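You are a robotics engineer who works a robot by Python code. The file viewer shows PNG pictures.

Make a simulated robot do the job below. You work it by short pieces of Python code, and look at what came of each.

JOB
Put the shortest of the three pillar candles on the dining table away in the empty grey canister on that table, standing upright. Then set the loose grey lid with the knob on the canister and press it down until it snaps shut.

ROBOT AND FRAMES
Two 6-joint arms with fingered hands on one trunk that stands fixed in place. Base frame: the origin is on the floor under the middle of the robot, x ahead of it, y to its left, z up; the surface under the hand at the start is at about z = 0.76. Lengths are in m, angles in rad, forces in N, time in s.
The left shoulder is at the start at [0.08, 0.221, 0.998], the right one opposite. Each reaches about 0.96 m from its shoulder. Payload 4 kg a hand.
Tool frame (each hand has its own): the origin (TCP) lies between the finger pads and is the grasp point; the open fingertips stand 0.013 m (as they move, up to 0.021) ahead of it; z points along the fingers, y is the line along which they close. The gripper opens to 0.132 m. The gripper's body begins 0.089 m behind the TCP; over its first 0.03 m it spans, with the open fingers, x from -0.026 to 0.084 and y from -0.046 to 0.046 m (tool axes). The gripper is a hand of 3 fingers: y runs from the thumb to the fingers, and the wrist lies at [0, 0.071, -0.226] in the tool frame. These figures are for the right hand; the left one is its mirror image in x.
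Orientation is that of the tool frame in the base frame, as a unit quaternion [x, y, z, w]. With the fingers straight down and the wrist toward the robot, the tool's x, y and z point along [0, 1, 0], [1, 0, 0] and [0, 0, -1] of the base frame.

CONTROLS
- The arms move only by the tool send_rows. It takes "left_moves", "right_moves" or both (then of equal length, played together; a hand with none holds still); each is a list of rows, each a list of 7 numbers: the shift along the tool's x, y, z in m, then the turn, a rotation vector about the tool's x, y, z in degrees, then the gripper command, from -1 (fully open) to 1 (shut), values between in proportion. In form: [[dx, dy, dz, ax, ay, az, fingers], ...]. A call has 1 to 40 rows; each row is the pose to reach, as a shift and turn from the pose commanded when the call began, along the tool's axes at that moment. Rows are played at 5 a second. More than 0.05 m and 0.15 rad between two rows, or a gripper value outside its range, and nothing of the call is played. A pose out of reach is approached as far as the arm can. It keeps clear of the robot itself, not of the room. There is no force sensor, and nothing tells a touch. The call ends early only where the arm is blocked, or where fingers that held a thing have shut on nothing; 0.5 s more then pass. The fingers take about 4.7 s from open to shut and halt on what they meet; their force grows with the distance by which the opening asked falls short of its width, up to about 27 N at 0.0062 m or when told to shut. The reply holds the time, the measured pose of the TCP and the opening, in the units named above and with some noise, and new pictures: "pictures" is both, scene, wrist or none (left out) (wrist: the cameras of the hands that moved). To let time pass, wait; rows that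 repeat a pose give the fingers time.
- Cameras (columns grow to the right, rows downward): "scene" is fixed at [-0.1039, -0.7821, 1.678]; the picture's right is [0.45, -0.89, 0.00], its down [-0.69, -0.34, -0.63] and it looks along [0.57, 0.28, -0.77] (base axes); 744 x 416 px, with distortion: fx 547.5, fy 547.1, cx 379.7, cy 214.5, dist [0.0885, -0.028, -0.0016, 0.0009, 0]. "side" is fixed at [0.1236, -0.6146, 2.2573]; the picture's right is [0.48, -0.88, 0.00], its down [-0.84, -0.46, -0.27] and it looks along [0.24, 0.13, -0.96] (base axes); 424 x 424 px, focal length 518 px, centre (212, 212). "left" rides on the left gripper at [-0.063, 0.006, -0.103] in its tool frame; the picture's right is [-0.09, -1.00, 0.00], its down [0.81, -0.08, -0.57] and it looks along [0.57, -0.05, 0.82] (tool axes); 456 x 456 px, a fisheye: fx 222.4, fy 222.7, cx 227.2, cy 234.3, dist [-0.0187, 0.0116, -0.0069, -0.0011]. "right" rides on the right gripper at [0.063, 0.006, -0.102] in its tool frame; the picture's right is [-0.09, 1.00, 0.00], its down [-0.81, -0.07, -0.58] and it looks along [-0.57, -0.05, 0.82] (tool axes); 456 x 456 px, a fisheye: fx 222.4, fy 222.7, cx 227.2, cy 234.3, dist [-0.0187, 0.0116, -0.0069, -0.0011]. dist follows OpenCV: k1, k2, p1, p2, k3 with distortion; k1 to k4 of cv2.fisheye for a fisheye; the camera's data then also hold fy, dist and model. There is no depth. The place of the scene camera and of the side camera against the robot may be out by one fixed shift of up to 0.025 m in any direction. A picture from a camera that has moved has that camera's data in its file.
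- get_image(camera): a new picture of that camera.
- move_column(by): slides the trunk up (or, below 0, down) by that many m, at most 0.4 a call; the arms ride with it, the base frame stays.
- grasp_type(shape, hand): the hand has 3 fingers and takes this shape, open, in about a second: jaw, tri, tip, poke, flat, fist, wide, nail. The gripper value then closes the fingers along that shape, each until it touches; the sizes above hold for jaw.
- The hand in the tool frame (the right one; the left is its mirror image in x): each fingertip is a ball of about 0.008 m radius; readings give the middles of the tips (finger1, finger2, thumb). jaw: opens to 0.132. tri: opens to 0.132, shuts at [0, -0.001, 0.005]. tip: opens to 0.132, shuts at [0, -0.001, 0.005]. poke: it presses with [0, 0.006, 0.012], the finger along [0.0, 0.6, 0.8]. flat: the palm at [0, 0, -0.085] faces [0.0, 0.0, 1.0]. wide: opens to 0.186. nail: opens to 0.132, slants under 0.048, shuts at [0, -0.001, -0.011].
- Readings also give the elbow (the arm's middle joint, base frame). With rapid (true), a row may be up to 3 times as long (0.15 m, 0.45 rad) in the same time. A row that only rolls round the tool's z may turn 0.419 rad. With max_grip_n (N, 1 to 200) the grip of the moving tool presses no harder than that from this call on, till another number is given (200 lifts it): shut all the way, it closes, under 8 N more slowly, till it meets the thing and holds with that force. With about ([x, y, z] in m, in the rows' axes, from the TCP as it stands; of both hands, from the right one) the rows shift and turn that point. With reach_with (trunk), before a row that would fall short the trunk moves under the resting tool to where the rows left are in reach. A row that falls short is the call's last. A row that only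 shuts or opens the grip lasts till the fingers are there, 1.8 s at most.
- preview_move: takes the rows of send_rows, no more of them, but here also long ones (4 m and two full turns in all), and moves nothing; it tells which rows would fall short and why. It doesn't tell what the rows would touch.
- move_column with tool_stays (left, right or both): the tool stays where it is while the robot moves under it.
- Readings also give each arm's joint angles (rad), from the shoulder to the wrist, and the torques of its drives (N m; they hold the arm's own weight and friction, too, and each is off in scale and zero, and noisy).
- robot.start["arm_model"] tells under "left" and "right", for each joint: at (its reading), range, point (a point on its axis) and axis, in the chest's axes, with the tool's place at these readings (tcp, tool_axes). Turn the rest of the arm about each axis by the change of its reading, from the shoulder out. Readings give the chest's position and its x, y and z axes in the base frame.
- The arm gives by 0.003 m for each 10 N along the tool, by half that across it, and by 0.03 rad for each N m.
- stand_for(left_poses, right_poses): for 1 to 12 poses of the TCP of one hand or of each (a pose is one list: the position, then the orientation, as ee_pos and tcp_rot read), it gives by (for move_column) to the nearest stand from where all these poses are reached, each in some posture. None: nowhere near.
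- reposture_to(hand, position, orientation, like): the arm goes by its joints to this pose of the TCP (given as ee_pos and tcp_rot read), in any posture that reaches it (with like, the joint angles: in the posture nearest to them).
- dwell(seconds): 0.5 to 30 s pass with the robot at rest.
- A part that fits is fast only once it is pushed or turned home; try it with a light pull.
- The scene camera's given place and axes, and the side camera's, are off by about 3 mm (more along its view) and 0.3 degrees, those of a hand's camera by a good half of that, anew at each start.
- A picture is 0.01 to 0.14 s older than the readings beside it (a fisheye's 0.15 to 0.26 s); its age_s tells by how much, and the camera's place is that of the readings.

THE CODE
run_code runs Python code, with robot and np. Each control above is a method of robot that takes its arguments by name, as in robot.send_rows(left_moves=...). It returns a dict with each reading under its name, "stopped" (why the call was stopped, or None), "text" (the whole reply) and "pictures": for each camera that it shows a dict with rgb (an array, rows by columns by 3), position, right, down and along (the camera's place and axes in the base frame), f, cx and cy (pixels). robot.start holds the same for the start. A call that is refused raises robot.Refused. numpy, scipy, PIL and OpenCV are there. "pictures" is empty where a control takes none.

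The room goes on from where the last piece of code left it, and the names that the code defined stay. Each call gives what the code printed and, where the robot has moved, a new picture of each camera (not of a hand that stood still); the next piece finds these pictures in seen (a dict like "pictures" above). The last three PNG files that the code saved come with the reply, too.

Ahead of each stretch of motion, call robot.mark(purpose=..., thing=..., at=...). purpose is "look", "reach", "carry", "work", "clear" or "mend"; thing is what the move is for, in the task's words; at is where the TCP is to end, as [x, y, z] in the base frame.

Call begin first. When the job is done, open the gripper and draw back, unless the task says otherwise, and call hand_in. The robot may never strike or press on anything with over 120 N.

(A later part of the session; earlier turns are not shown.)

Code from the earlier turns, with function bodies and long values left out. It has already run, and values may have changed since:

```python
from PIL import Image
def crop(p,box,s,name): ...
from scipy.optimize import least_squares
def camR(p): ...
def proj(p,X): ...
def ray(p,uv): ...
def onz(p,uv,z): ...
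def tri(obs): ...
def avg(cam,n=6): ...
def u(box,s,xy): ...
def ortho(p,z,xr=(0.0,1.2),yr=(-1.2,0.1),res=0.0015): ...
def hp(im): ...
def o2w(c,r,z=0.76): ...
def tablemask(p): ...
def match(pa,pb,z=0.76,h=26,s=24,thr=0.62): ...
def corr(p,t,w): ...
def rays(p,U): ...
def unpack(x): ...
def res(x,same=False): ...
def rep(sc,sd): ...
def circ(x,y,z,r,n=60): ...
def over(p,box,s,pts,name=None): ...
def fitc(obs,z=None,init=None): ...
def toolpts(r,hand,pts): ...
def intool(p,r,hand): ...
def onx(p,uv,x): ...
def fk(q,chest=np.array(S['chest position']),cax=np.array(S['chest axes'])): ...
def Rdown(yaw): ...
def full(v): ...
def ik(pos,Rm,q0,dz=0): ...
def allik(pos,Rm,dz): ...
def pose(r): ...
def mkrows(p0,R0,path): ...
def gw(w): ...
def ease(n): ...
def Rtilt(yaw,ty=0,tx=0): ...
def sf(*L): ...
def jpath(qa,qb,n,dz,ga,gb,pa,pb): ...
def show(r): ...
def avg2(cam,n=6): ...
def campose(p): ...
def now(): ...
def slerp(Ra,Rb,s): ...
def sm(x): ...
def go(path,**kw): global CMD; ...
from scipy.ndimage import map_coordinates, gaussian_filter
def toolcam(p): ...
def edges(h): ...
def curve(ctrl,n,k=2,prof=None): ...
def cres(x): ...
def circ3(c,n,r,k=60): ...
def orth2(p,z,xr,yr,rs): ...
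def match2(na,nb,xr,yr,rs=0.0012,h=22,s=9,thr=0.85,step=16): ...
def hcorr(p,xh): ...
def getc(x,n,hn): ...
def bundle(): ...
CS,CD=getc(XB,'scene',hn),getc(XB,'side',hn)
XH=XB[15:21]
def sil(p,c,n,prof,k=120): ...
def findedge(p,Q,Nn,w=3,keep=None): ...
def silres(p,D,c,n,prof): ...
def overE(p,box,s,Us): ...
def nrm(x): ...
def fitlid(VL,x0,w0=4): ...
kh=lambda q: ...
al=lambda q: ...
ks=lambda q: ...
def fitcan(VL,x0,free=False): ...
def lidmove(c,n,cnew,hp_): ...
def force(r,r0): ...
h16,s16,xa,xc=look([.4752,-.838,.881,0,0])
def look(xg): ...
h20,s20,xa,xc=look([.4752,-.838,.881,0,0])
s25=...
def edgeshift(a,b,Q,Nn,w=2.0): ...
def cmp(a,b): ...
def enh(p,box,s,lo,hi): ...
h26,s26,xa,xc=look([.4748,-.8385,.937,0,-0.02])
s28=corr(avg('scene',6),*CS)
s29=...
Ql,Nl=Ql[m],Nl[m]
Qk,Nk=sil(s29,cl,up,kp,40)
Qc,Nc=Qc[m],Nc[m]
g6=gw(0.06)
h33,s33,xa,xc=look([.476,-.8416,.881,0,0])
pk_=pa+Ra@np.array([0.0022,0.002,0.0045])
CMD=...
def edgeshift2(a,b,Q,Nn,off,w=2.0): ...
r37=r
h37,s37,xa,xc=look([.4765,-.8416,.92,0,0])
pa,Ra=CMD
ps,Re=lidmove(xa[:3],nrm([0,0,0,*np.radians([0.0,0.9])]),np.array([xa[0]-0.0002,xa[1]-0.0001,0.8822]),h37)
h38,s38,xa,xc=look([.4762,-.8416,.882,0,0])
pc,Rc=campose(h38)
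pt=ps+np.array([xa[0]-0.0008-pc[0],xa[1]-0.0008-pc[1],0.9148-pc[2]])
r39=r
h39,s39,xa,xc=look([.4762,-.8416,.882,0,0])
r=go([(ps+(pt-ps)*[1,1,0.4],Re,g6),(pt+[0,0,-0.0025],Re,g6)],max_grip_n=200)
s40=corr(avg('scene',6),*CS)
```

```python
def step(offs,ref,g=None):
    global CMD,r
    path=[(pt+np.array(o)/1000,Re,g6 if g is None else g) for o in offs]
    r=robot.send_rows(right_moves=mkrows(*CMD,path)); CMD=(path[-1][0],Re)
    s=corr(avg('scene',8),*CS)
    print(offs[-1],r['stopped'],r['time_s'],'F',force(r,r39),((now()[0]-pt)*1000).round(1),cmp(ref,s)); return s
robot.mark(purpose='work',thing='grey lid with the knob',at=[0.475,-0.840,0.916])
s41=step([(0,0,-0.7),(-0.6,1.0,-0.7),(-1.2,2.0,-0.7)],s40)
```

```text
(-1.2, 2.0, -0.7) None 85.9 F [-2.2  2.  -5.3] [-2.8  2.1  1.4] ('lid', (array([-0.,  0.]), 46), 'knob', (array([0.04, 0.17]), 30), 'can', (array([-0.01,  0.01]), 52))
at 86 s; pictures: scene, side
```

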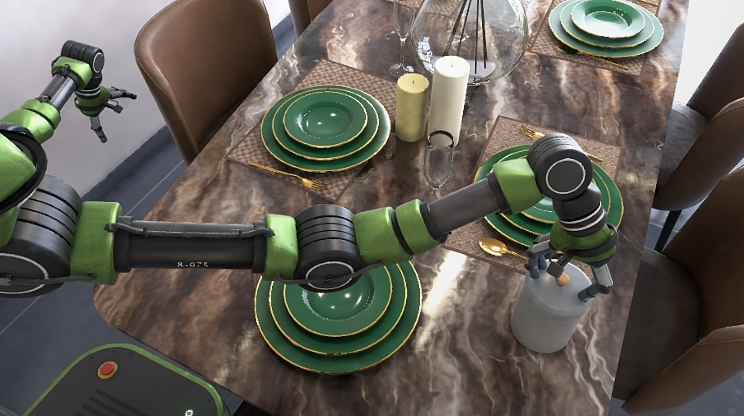

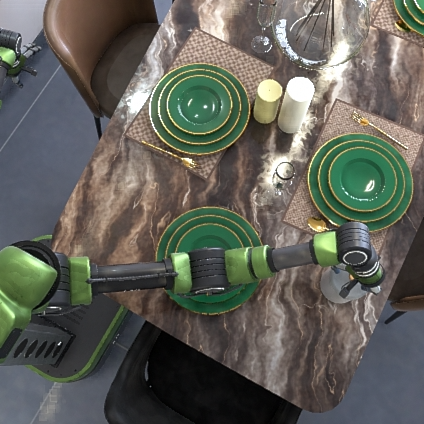

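```python
s42=step([(-1.6,2.7,0.5),(-2.0,3.4,1.0)],s40)
```

```text
(-2.0, 3.4, 1.0) None 86.7 F [-0.2  2.9 -2.2] [-3.2  3.   2.7] ('lid', (array([-0.31,  0.17]), 41), 'knob', (array([-0.34,  0.2 ]), 23), 'can', (array([-0.23,  0.22]), 52))
at 87 s; pictures: scene, side
```

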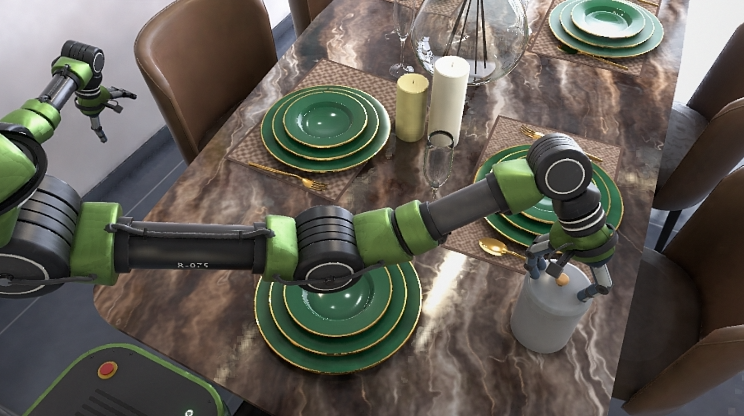

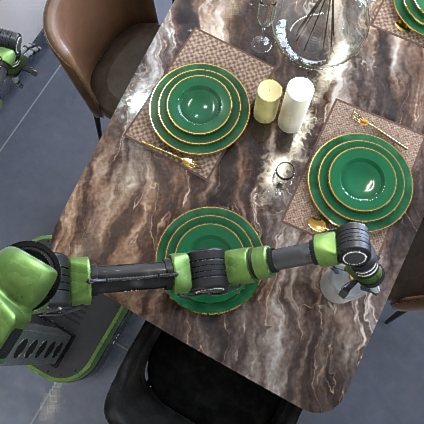

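```python
robot.mark(purpose='work',thing='grey lid with the knob',at=[0.475,-0.841,0.914])
s43=step([(-0.5,0.6,0.5),(-0.4,0.3,-5),(-0.3,0,-11),(-0.2,-0.2,-16),(-0.2,-0.4,-21)],s42)
s44=step([(-0.2,-0.2,-14),(-0.3,0,-7),(-0.4,0.3,-1),(-0.4,0.3,4),(-0.4,0.3,8.5)],s42)
h44,_,xa,xc=look([.476,-.8416,.882,0,0])
pc,Rc=campose(h44); print('knob in tool',Rc.T@(xa[:3]+[0,0,0.038]-pc),r['right_fingertips'])
```

```text
(-0.2, -0.4, -21) None 88.3 F [  5.9  -1.8 -32.3] [-3.3  1.2  1.9] ('lid', (array([-0.04, -0.06]), 43), 'knob', (array([-0.01, -0.07]), 32), 'can', (array([-0.06, -0.03]), 52))
(-0.4, 0.3, 8.5) None 90.1 F [-0.5 -0.2  0. ] [-1.1  2.8  8.3] ('lid', (array([-0.05, -0.08]), 44), 'knob', (array([ 0.  , -0.04]), 30), 'can', (array([-0.06, -0.05]), 52))
lid [ 0.4761 -0.841   0.8833] tilt deg [-0.2212 -0.0896] 0.6654602821114415
lid [ 0.4765 -0.8412  0.8815] tilt deg [-0.552   0.0454] 1.0668558754389768
can [ 0.4755 -0.8413] 1.2712563374561958 0.7203050238742172 [131]
knob in tool [-0.0001 -0.0001  0.0027] [[0.0114, 0.0384, 0.0059], [-0.0123, 0.0381, 0.006], [0.0, -0.0394, 0.0037]]
at 90 s; pictures: scene, right, side, a.png, b.png
```

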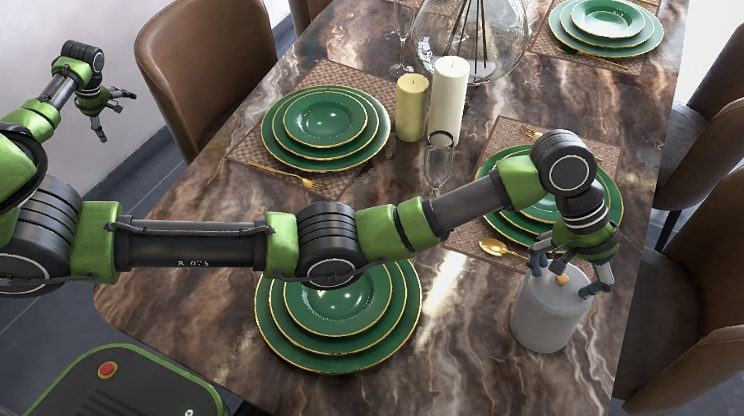

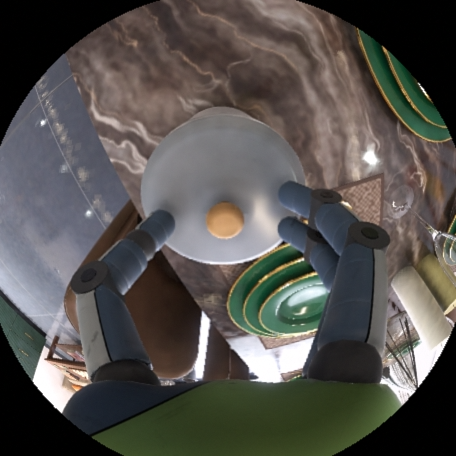

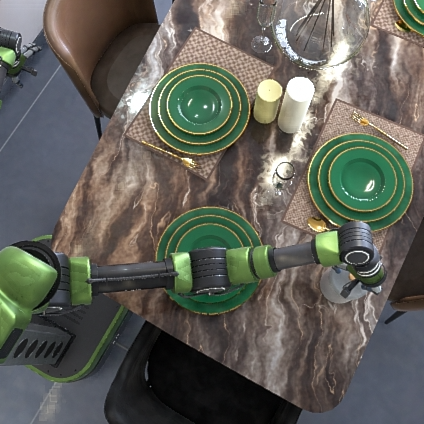

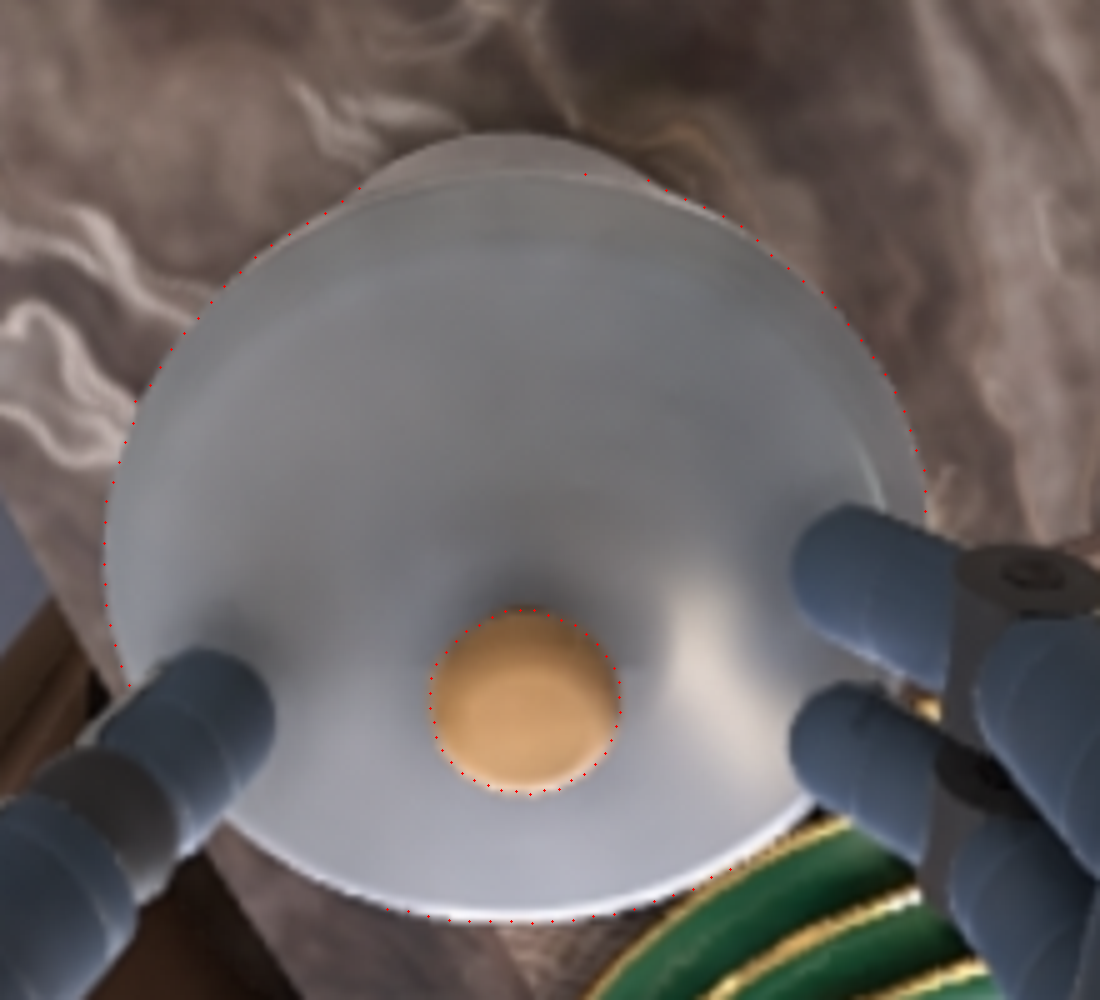

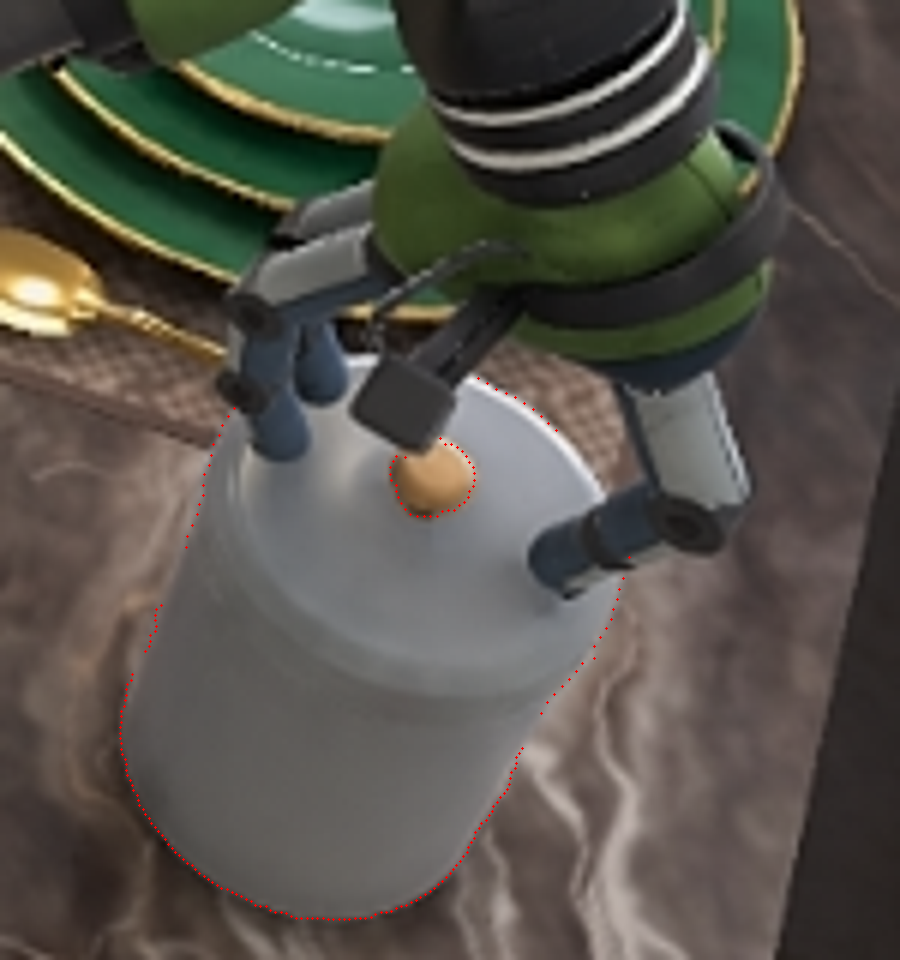

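```python
base=np.array([-0.4,0.3,10.0]); ty=Rc[:,1]
robot.mark(purpose='work',thing='grey lid with the knob',at=list(map(float,pc+ty*0.021)))
s45=step([tuple(base+ty*d) for d in (7,14,18.5)],s44)
for d in (20,21,22,23):
    s46=step([tuple(base+ty*d)],s44)
    if abs(edgeshift(s44,s46,Ql,Nl)[0][0])>0.4: break
s47=step([tuple(base+ty*(d-4))],s44)
print(cmp(s45,s47))
```

```text
(np.float64(3.454879004597035), np.float64(18.38182058507205), np.float64(10.66156797774812)) None 91.3 F [ 0.2  0.5 -0.2] [ 0.8 20.   9.5] ('lid', (array([-0.04, -0.02]), 38), 'knob', (array([ 0.04, -0.04]), 18), 'can', (array([ 0., -0.]), 52))
(np.float64(3.767436761726524), np.float64(19.847914146023836), np.float64(10.715208624592563)) None 91.8 F [ 0.3  0.8 -0. ] [ 2.9 20.2 10.4] ('lid', (array([-0.05, -0.02]), 37), 'knob', (array([ 0.08, -0.04]), 12), 'can', (array([ 0., -0.]), 52))
(np.float64(3.9758085998128503), np.float64(20.82530985332503), np.float64(10.75096905582219)) None 92.1 F [ 0.4  1.  -0.8] [ 3.1 20.6 10.4] ('lid', (array([-0.05, -0.02]), 36), 'knob', (array([ 0.09, -0.05]), 14), 'can', (array([-0., -0.]), 52))
(np.float64(4.184180437899176), np.float64(21.802705560626222), np.float64(10.786729487051819)) None 92.3 F [ 0.2  1.  -0.7] [ 3.1 21.8  9.8] ('lid', (array([-0.06, -0.03]), 36), 'knob', (array([ 0.08, -0.05]), 13), 'can', (array([-0., -0.]), 52))
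(np.float64(4.392552275985502), np.float64(22.780101267927414), np.float64(10.822489918281446)) None 92.8 F [ 0.5  1.4 -1.3] [ 2.9 22.6 10.8] ('lid', (array([-0.06, -0.04]), 36), 'knob', (array([ 0.09, -0.07]), 15), 'can', (array([-0.01, -0.  ]), 52))
(np.float64(3.559064923640198), np.float64(18.870518438722645), np.float64(10.679448193362933)) None 93.4 F [-0.2 -0.8 -0.4] [ 3.3 19.7  9.3] ('lid', (array([-0.07, -0.04]), 36), 'knob', (array([ 0.07, -0.03]), 13), 'can', (array([-0.01,  0.  ]), 52))
('lid', (array([-0.01, -0.01]), 49), 'knob', (array([0.01, 0.03]), 34), 'can', (array([-0.,  0.]), 52))
at 93 s; pictures: scene, right, side
```

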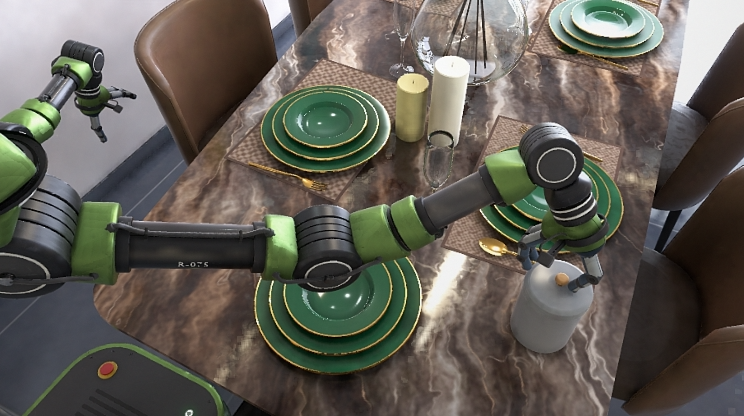

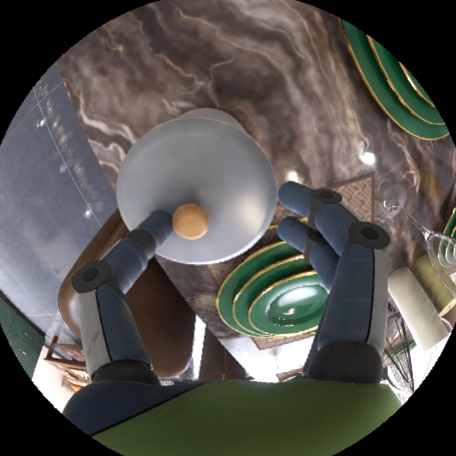

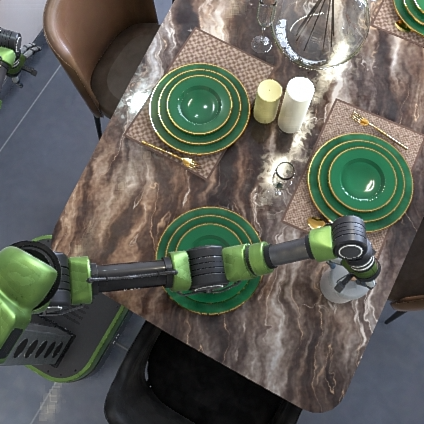

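```python
robot.mark(purpose='work',thing='grey lid with the knob',at=list(map(float,pc+ty*0.023)))
for d in (24,25,26,27,28):
    s48=step([tuple(np.round(base+ty*d,2).tolist())],s47)
    print(r['right_fingertips'][2],r['right_joint torques'])
    if abs(edgeshift(s47,s48,Ql,Nl)[0][0])>0.35: break
h48,_=avg2('right',4)
s49=step([tuple(np.round(base+ty*19,2).tolist())],s47)
h49,_=avg2('right',4)
Image.fromarray(np.hstack([over(h,(130,180,230,270),7,[]) for h in (h48,h49)])).save('a.png')
```

```text
(4.6, 23.76, 10.86) None 94.2 F [ 0.2  1.5 -0.4] [ 2.4 24.7 10.5] ('lid', (array([-0.51, -0.2 ]), 38), 'knob', (array([-1.08, -0.96]), 18), 'can', (array([ 0.  , -0.01]), 51))
[-0.0001, -0.0401, 0.0045] [-1.32, 25.01, -0.54, 6.28, -0.31, 0.03, -0.12]
(3.56, 18.87, 10.68) None 94.9 F [-0.2 -0.6  0. ] [ 2.  19.4  9.4] ('lid', (array([-0.24, -0.09]), 44), 'knob', (array([-0.45, -0.27]), 21), 'can', (array([-0.01, -0.01]), 51))
at 95 s; pictures: scene, side, a.png
```

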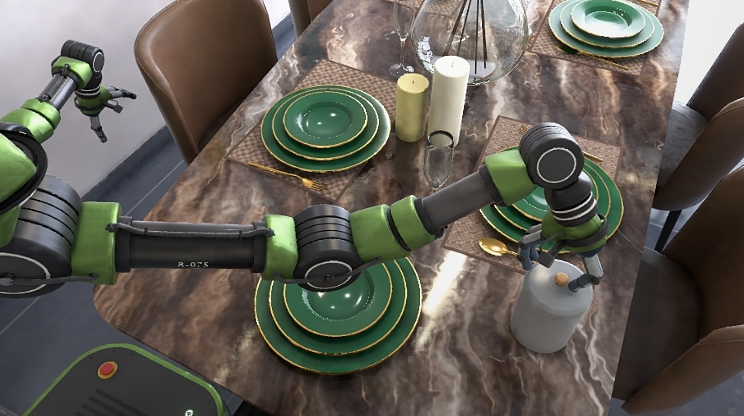

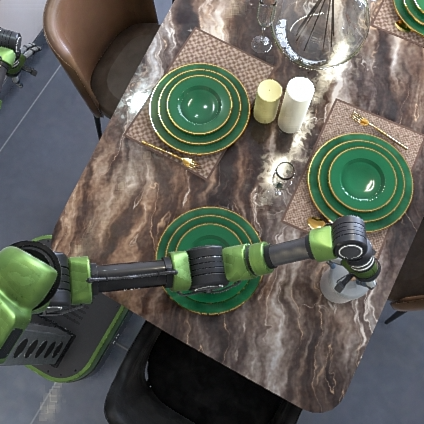

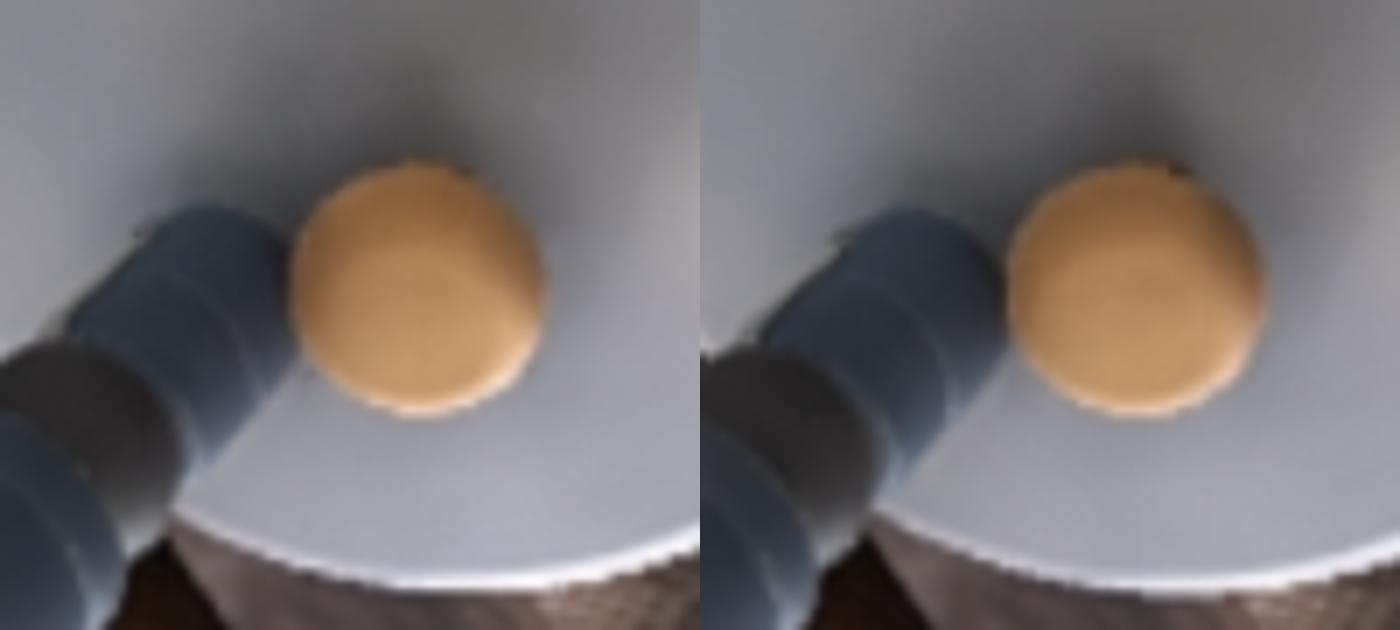

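```python
x49,_=fitlid([(hcorr(h49,XH),lambda q:(q[1]<183 and not 170<q[0]<245) or 180<q[0]<266,lambda q:q[0]>185,.0002)],[.476,-.8406,.8825,0,0])
pc,Rc=campose(h49); kt=Rc.T@(x49[:3]+[0,0,0.038]-pc); print(kt)
pa,Ra=CMD
pk_=pa+Rc@(kt-np.array([0.0005,0.0035,0.003]))
robot.mark(purpose='reach',thing='grey lid with the knob',at=list(map(float,pc+pk_-pa)))
r=go([(pa+(pk_-pa)*0.5,Ra,g6),(pk_,Ra,gw(0.054)),(pk_,Ra,gw(0.028))],max_grip_n=10)
r50=r
h50,s50,xa,xc=look([.476,-.841,.882,0,0]); pc,Rc=campose(h50); kt=Rc.T@(xa[:3]+[0,0,0.038]-pc); print('knob in tool',kt)
assert np.abs(kt-[0.0005,0.0035,0.003]).max()<0.0028
r=go([(pk_,Ra,1.0)],max_grip_n=10)
assert r['right_grip_width']<0.0215
robot.mark(purpose='work',thing='grey lid with the knob',at=list(map(float,pc+[0,0,0.13])))
r=go([(pk_+np.array([0,0,0.135])*s,Ra,1.0) for s in sm(np.arange(1,11)/10)])
h51,_=avg2('right',4); x51,_=fitlid([(hcorr(h51,XH),kh,al,.0002)],[.476,-.841,1.016,0,0])
```

```text
lid [ 0.4752 -0.8428  0.8822] tilt deg [-0.4534  0.4582] 0.7891947222911366
[-0.     -0.0191  0.0041]
stopped None
time_s 96.9
right_ee_pos [0.4734, -0.8456, 0.9238]
right_tcp_rot [0.105, 0.994, 0.016, 0.011]
right_grip_width 0.0267
right_fingertips [[0.0114, 0.0213, 0.0047], [-0.0123, 0.0209, 0.0045], [-0.0007, -0.0195, 0.0025]]
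right_joint angles [0.953, 1.21, 0.0, 0.81, 2.683, 1.524, 0.74]
right_joint torques [-0.62, 26.07, -0.67, 6.24, -0.52, -0.2, -0.06]
right_elbow [0.2911, -0.5174, 1.0393]
chest position [0.0036, -0.0026, 1.1372]
err mm [-2.5  0.2 -0.1] deg [ 0.18 -0.2   0.18]
lid [ 0.4753 -0.8412  0.8832] tilt deg [-0.1574  0.0586] 0.6650213449739062
lid [ 0.4784 -0.8408  0.8793] tilt deg [-0.2383  0.3573] 1.1528613840389401
can [ 0.4754 -0.8413] 1.262600073251898 0.6578021890059118 [131]
knob in tool [0.     0.0057 0.0034]
stopped None
time_s 98.3
right_ee_pos [0.4735, -0.8455, 0.9236]
right_tcp_rot [0.104, 0.994, 0.017, 0.011]
right_grip_width 0.0132
right_fingertips [[0.0126, 0.0168, 0.0049], [-0.0118, 0.0157, 0.0047], [0.0001, -0.0126, 0.0037]]
right_joint angles [0.953, 1.21, 0.0, 0.81, 2.683, 1.525, 0.74]
right_joint torques [-0.56, 25.86, -0.68, 6.54, -0.59, -0.18, -0.08]
right_elbow [0.2911, -0.5174, 1.0393]
chest position [0.0037, -0.0026, 1.1371]
err mm [-2.4  0.2 -0.2] deg [ 0.18 -0.19  0.18]
stopped None
time_s 100.8
right_ee_pos [0.4749, -0.8449, 1.0573]
right_tcp_rot [0.104, 0.994, 0.017, 0.011]
right_grip_width 0.014
right_fingertips [[0.0126, 0.0168, 0.0049], [-0.0118, 0.0157, 0.0047], [0.0001, -0.0126, 0.0037]]
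right_joint angles [0.951, 1.482, 0.0, 0.637, 2.683, 1.616, 0.696]
right_joint torques [-0.6, 27.26, -0.79, 6.14, -0.53, -0.27, -0.02]
right_elbow [0.2956, -0.5291, 1.1436]
chest position [0.0037, -0.0027, 1.1371]
err mm [-1.6  1.2 -1.9] deg [ 0.16 -0.17  0.07]
lid [ 0.4756 -0.8406  1.0166] tilt deg [-0.1337 -0.174 ] 0.6932400325301846
at 101 s; pictures: scene, right, side, a.png, b.png
```

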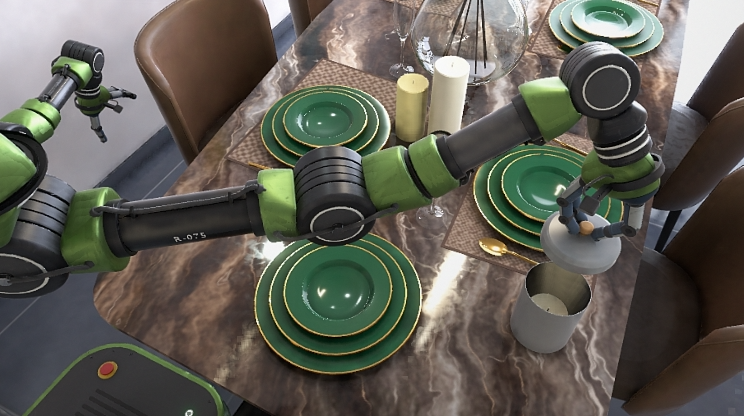

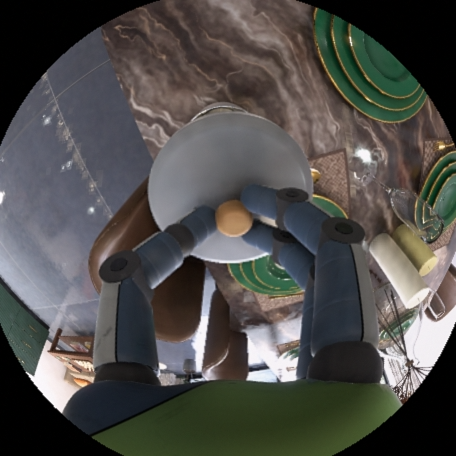

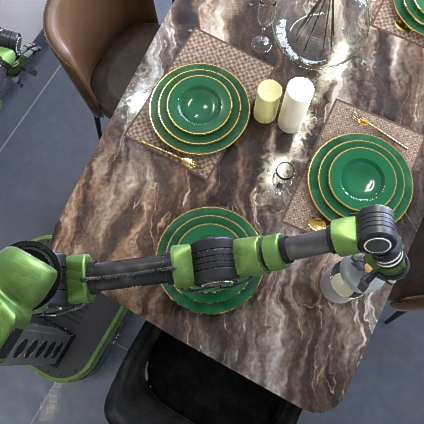

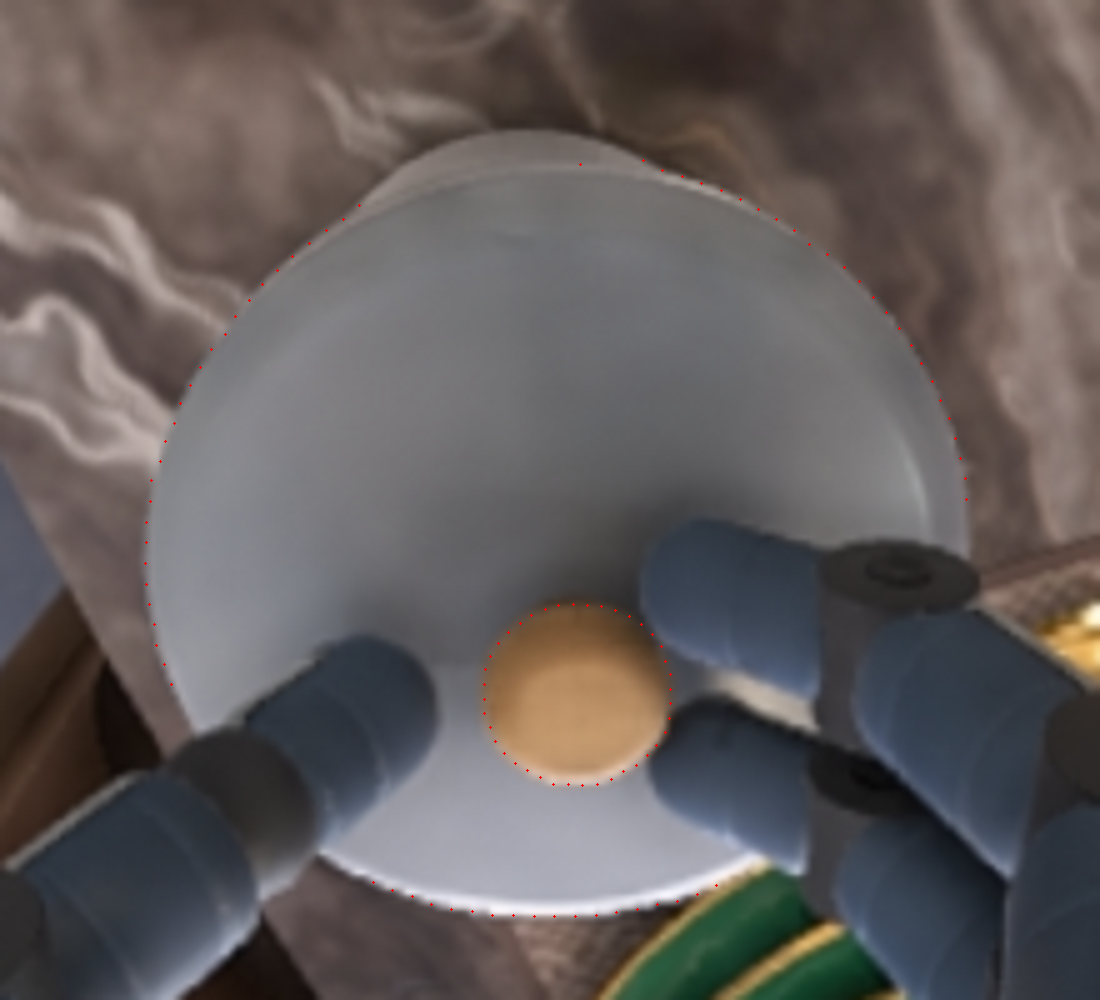

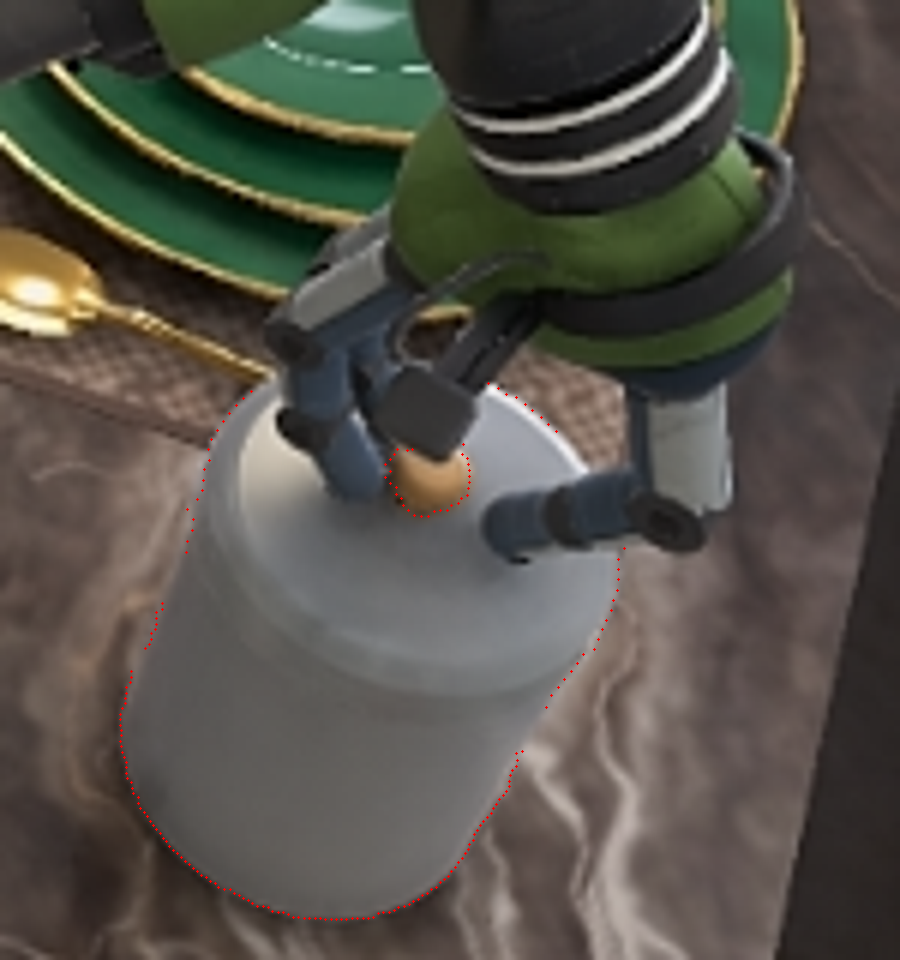

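```python
robot.mark(purpose='carry',thing='grey lid with the knob',at=[0.474,-0.845,0.923])
r=go([(pk_+np.array([0,0,0.135-0.115*s]),Ra,1.0) for s in sm(np.arange(1,10)/9)])
r52=r
h52,s52,xa,xc=look([.4755,-.841,.902,0,0])
ps=CMD[0]+[np.clip(0.4756-xa[0],-.001,.001),np.clip(-0.8412-xa[1],-.001,.001),-0.020]
r=go([(ps+[0,0,d],Ra,1.0) for d in (0.018,0.014,0.009,0.004,-0.001)])
h53,s53,xa,xc=look([.4755,-.841,.882,0,0]); print(force(r,r52))
assert xa[2]<0.885
pt=ps; Re=Ra; r39=r52
def trial(depth):
    robot.mark(purpose='work',thing='grey lid with the knob',at=[0.474,-0.845,0.923])
    n=max(2,int(np.ceil(depth/6)))
    sp=step([(0,0,-depth*k/n) for k in range(1,n+1)],s53,1.0)
    su=step([(0,0,-depth*k/n) for k in range(n-1,0,-1)]+[(0,0,0.0)],sp,1.0)
    for d in (1.3,2.6):
        if abs(edgeshift(sp,su,Ql,Nl)[0][1])>0.25 or force(r,r52)[2]>1.8: break
        su=step([(0,0,d)],sp,1.0); print(r['right_joint torques'])
    return sp,su
s54,s55=trial(7)
```

```text
stopped None
time_s 103.2
right_ee_pos [0.4757, -0.8446, 0.9434]
right_tcp_rot [0.105, 0.994, 0.016, 0.011]
right_grip_width 0.0143
right_fingertips [[0.0126, 0.0168, 0.0049], [-0.0124, 0.0143, 0.0051], [0.0001, -0.0126, 0.0037]]
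right_joint angles [0.949, 1.241, 0.0, 0.803, 2.681, 1.548, 0.731]
right_joint torques [-0.7, 26.29, -0.74, 6.43, -0.55, -0.24, -0.04]
right_elbow [0.2942, -0.5173, 1.0514]
chest position [0.0037, -0.0027, 1.1372]
err mm [-0.   1.8  0.1] deg [ 0.33 -0.23  0.05]
lid [ 0.4772 -0.84    0.9037] tilt deg [-0.2976 -0.4195] 0.6637153247570238
lid [ 0.4779 -0.8394  0.9014] tilt deg [-0.2977 -1.1706] 1.9039642424511367
can [ 0.4754 -0.8412] 1.25069495564988 0.7418509908338247 [131]
stopped None
time_s 104.8
right_ee_pos [0.4753, -0.8467, 0.9239]
right_tcp_rot [0.105, 0.994, 0.015, 0.012]
right_grip_width 0.0135
right_fingertips [[0.0126, 0.0168, 0.0049], [-0.0118, 0.0158, 0.0044], [0.0001, -0.0126, 0.0037]]
right_joint angles [0.953, 1.21, 0.0, 0.808, 2.681, 1.522, 0.74]
right_joint torques [-1.11, 25.23, -1.03, 5.61, -0.53, -0.14, -0.04]
right_elbow [0.2923, -0.5196, 1.0399]
chest position [0.0036, -0.0023, 1.1372]
err mm [-0.2  1.  -0.3] deg [ 0.22 -0.19  0.07]
lid [ 0.4763 -0.8416  0.8828] tilt deg [-0.7182 -0.161 ] 0.6008029782862342
lid [ 0.4782 -0.8414  0.879 ] tilt deg [-0.3456 -0.3936] 1.1900484580588955
can [ 0.4754 -0.8413] 1.353865181090696 0.7326410567089446 [130]
[ 0.3  0.4 -1.5]
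(0, 0, -7.0) None 105.7 F [-1.   0.5 -7.9] [-0.8  1.4 -2.9] ('lid', (array([-0.3 ,  0.15]), 44), 'knob', (array([-0.03,  0.44]), 21), 'can', (array([0.  , 0.07]), 53))
(0, 0, 0.0) None 106.7 F [-1.2  0.2  0.3] [-0.8  1.8 -1.5] ('lid', (array([0.01, 0.08]), 46), 'knob', (array([0.03, 0.15]), 28), 'can', (array([-0.02,  0.09]), 53))
(0, 0, 1.3) None 107.5 F [-0.8 -0.7 -0.4] [-1.6 -0.4  1. ] ('lid', (array([ 0.4 , -0.58]), 42), 'knob', (array([0.93, 0.09]), 21), 'can', (array([-0.02,  0.11]), 53))
[0.1, 26.09, -0.96, 6.24, -0.67, -0.27, -0.09]
at 107 s; pictures: scene, right, side, a.png, b.png
```

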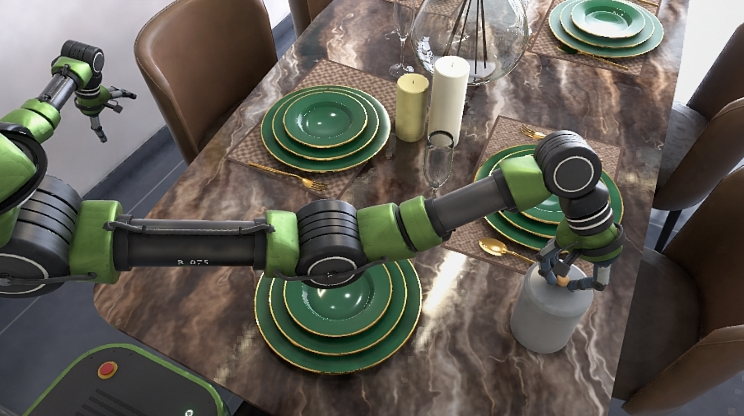

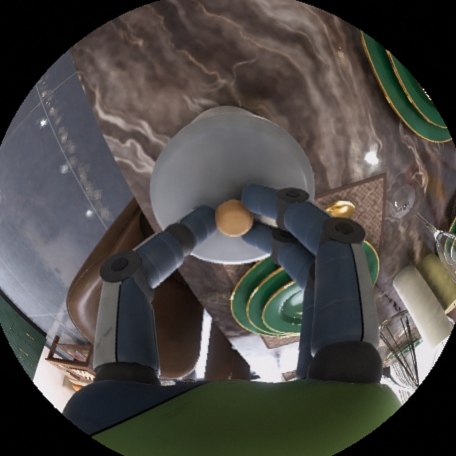

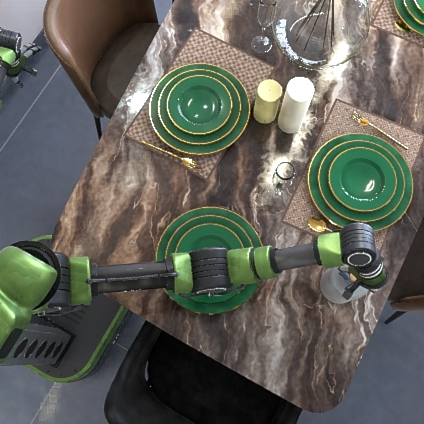

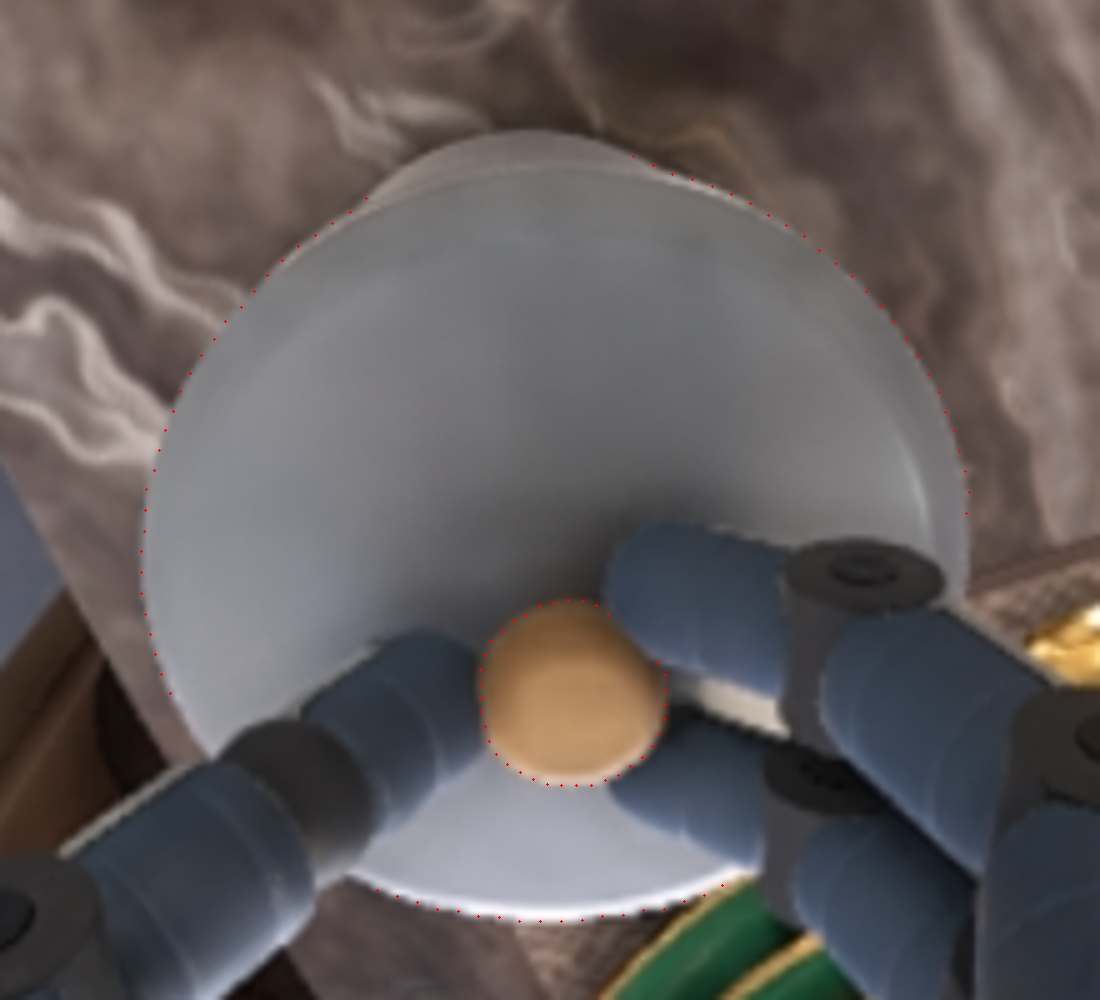

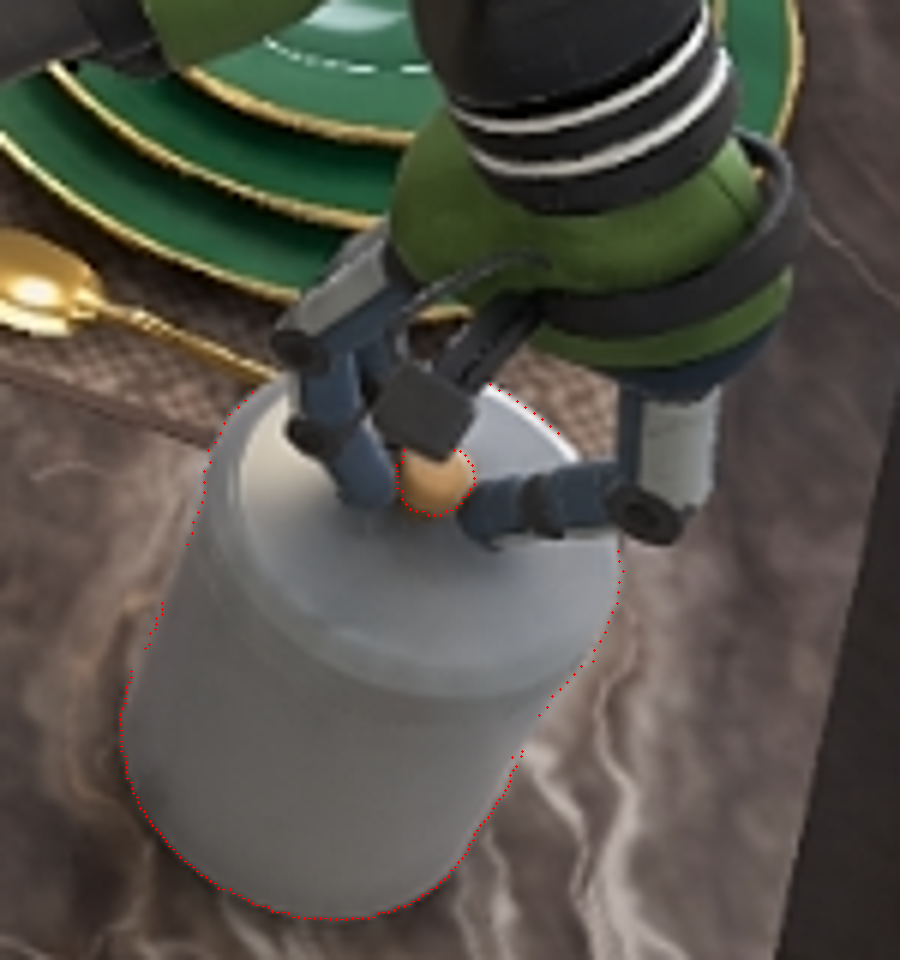

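```python
def trial(depth,ds):
    robot.mark(purpose='work',thing='grey lid with the knob',at=[0.474,-0.845,0.923])
    n=max(2,int(np.ceil(depth/6)))
    sp=step([(0,0,-depth*k/n) for k in range(1,n+1)],s53,1.0)
    su=step([(0,0,-depth*k/n) for k in range(n-1,0,-1)]+[(0,0,ds[0]-0.7),(0,0,ds[0])],sp,1.0); print('   ',r['right_joint torques'],r['right_fingertips'])
    for d in ds[1:]:
        if edgeshift(sp,su,Ql,Nl)[0][1]<-0.3 or force(r,r52)[2]>1.8: break
        su=step([(0,0,d)],sp,1.0); print('   ',r['right_joint torques'],r['right_fingertips'])
    return sp,su
s56,s57=trial(14,(-1.2,-0.6,0,0.6,1.2,1.8))
```

```text
(0, 0, -14.0) None 108.3 F [  0.1  -1.4 -15.9] [-0.7 -0.2 -2.2] ('lid', (array([-0.22,  0.36]), 40), 'knob', (array([0.08, 0.7 ]), 20), 'can', (array([-0.  ,  0.24]), 53))
(0, 0, -1.2) None 109.3 F [-2.2  0.  -1.2] [-2.2  1.  -2.7] ('lid', (array([-0.01,  0.  ]), 46), 'knob', (array([-0.02, -0.01]), 28), 'can', (array([0., 0.]), 50))
    [0.78, 25.12, -0.86, 5.87, -0.59, 0.09, -0.25] [[0.0117, 0.017, 0.0043], [-0.0122, 0.015, 0.0049], [-0.0002, -0.0115, 0.0032]]
(0, 0, -0.6) None 109.9 F [-1.1  0.2  0.1] [-2.   1.5 -2.2] ('lid', (array([0.03, 0.  ]), 46), 'knob', (array([-0.04, -0.03]), 28), 'can', (array([-0.,  0.]), 50))
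    [-0.08, 26.27, -0.7, 6.17, -0.82, -0.08, -0.1] [[0.0117, 0.0166, 0.0049], [-0.0122, 0.015, 0.0049], [-0.0007, -0.0134, 0.0038]]
(0, 0, 0) None 110.3 F [-0.8 -1.   0.7] [-0.8  2.2 -2.3] ('lid', (array([ 0.01, -0.01]), 46), 'knob', (array([ 0.06, -0.04]), 29), 'can', (array([0.02, 0.01]), 50))
    [0.24, 27.07, -0.87, 6.43, -0.68, -0.38, -0.06] [[0.0117, 0.0166, 0.0049], [-0.0122, 0.015, 0.0049], [-0.0007, -0.0134, 0.0038]]
(0, 0, 0.6) None 110.6 F [-0.5 -0.7  0.8] [-0.9  1.9 -2.2] ('lid', (array([0.18, 0.14]), 45), 'knob', (array([0.18, 0.24]), 23), 'can', (array([0.02, 0.01]), 49))
    [-0.1, 27.22, -0.58, 6.17, -0.73, -0.38, -0.05] [[0.0117, 0.0166, 0.0049], [-0.0122, 0.015, 0.0049], [-0.0007, -0.0134, 0.0038]]
(0, 0, 1.2) None 111.3 F [-0.8  0.2 -0.8] [-2.   1.8  0.2] ('lid', (array([ 0.33, -0.95]), 42), 'knob', (array([ 0.72, -0.35]), 21), 'can', (array([0.01, 0.02]), 50))
    [-0.28, 25.63, -0.76, 5.9, -0.62, -0.1, -0.16] [[0.0117, 0.0166, 0.0049], [-0.0122, 0.015, 0.0049], [-0.0007, -0.0134, 0.0038]]
at 111 s; pictures: scene, side
```

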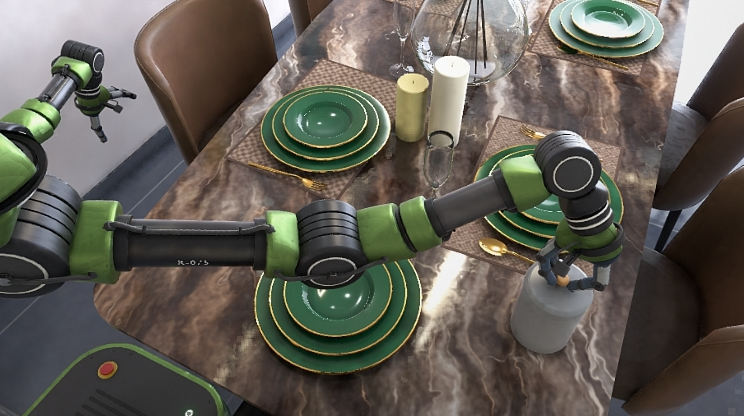

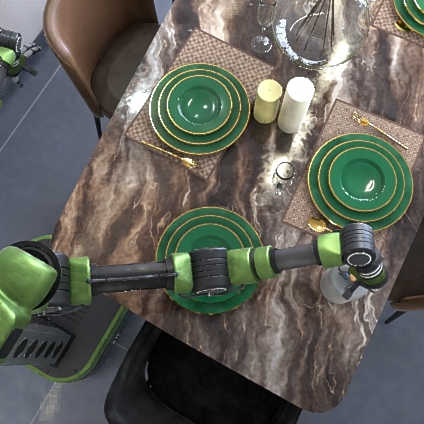

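```python
robot.mark(purpose='work',thing='grey lid with the knob',at=[0.474,-0.845,0.928])
for d in (1.8,2.4,3.0,3.6,4.2):
    su=step([(0,0,d)],s57,1.0); print('   ',r['right_joint torques'])
```

```text
(0, 0, 1.8) None 111.6 F [ 0.4 -0.1 -0.3] [-1.8  1.6  0.6] ('lid', (array([ 0.09, -0.12]), 48), 'knob', (array([ 0.12, -0.1 ]), 27), 'can', (array([ 0., -0.]), 54))
    [-0.98, 26.15, -0.87, 6.26, -0.61, -0.3, 0.02]
(0, 0, 2.4) None 112.2 F [0.7 1.1 0.4] [-1.8  0.4  2.1] ('lid', (array([ 0.03, -0.32]), 43), 'knob', (array([ 0.71, -0.65]), 17), 'can', (array([ 0., -0.]), 54))
    [-1.6, 26.32, -0.85, 6.74, -0.35, -0.12, -0.04]
(0, 0, 3.0) None 112.7 F [-0.1 -0.2  0.2] [-1.1  0.2  2.5] ('lid', (array([ 0.18, -0.52]), 43), 'knob', (array([ 1.05, -0.85]), 16), 'can', (array([-0., -0.]), 54))
    [-0.5, 26.66, -0.66, 6.19, -0.35, -0.26, 0.01]
(0, 0, 3.6) None 113.2 F [ 0.7  0.9 -0. ] [-1.2  0.1  2.7] ('lid', (array([ 0.16, -0.55]), 41), 'knob', (array([ 1.02, -0.75]), 17), 'can', (array([-0.01, -0.  ]), 54))
    [-1.54, 26.06, -0.69, 6.61, -0.5, -0.15, -0.05]
(0, 0, 4.2) None 113.7 F [-0.6  0.4 -0.1] [-1.2  0.3  2.8] ('lid', (array([ 0.06, -0.52]), 42), 'knob', (array([ 1.02, -0.94]), 18), 'can', (array([-0.01, -0.01]), 54))
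    [-0.42, 26.02, -0.66, 6.53, -0.33, -0.06, -0.11]
at 114 s; pictures: scene, side
```

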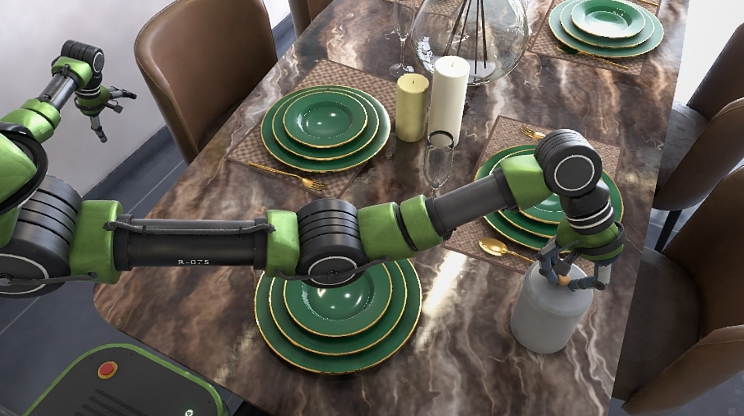

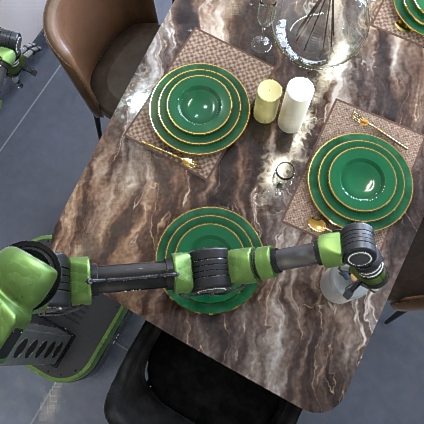

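```python
pa,Ra=CMD
robot.mark(purpose='work',thing='grey lid with the knob',at=[0.474,-0.845,0.923])
r=go([(pt+np.array([0,0,d]),Ra,1.0) for d in (0.009,0.018,0.032,0.048,0.06,0.06,0.048,0.034,0.024,0.019)])
r58=r; r39=r
h58,s58,xa,xc=look([.475,-.8415,.902,0,0])
cs,_=fitcan([(s58,lambda q:q[1]>300 and (q[0]<522 or q[1]>324))],[.475,-.8415])
```

```text
stopped None
time_s 116.1
right_ee_pos [0.4725, -0.8466, 0.9423]
right_tcp_rot [0.105, 0.994, 0.016, 0.012]
right_grip_width 0.0136
right_fingertips [[0.0116, 0.017, 0.0056], [-0.0122, 0.015, 0.0049], [-0.0003, -0.013, 0.0046]]
right_joint angles [0.953, 1.237, 0.0, 0.805, 2.683, 1.546, 0.728]
right_joint torques [-0.81, 26.06, -0.73, 6.65, -0.54, -0.25, -0.11]
right_elbow [0.2921, -0.5211, 1.0496]
chest position [0.0044, -0.0021, 1.1368]
err mm [-1.3  2.4 -0.4] deg [ 0.18 -0.27  0.1 ]
lid [ 0.4755 -0.8382  0.9028] tilt deg [-1.6226 -3.7682] 0.5983613641364487
lid [ 0.4769 -0.8391  0.9004] tilt deg [-1.4875 -4.5706] 1.3414593279909248
can [ 0.4747 -0.8414] 1.0970576659794529 0.42788328665440556 [132]
can [ 0.4748 -0.8414] 1.0923665237966864 0.3943076156846225 [132]
at 116 s; pictures: scene, right, side, a.png, b.png
```

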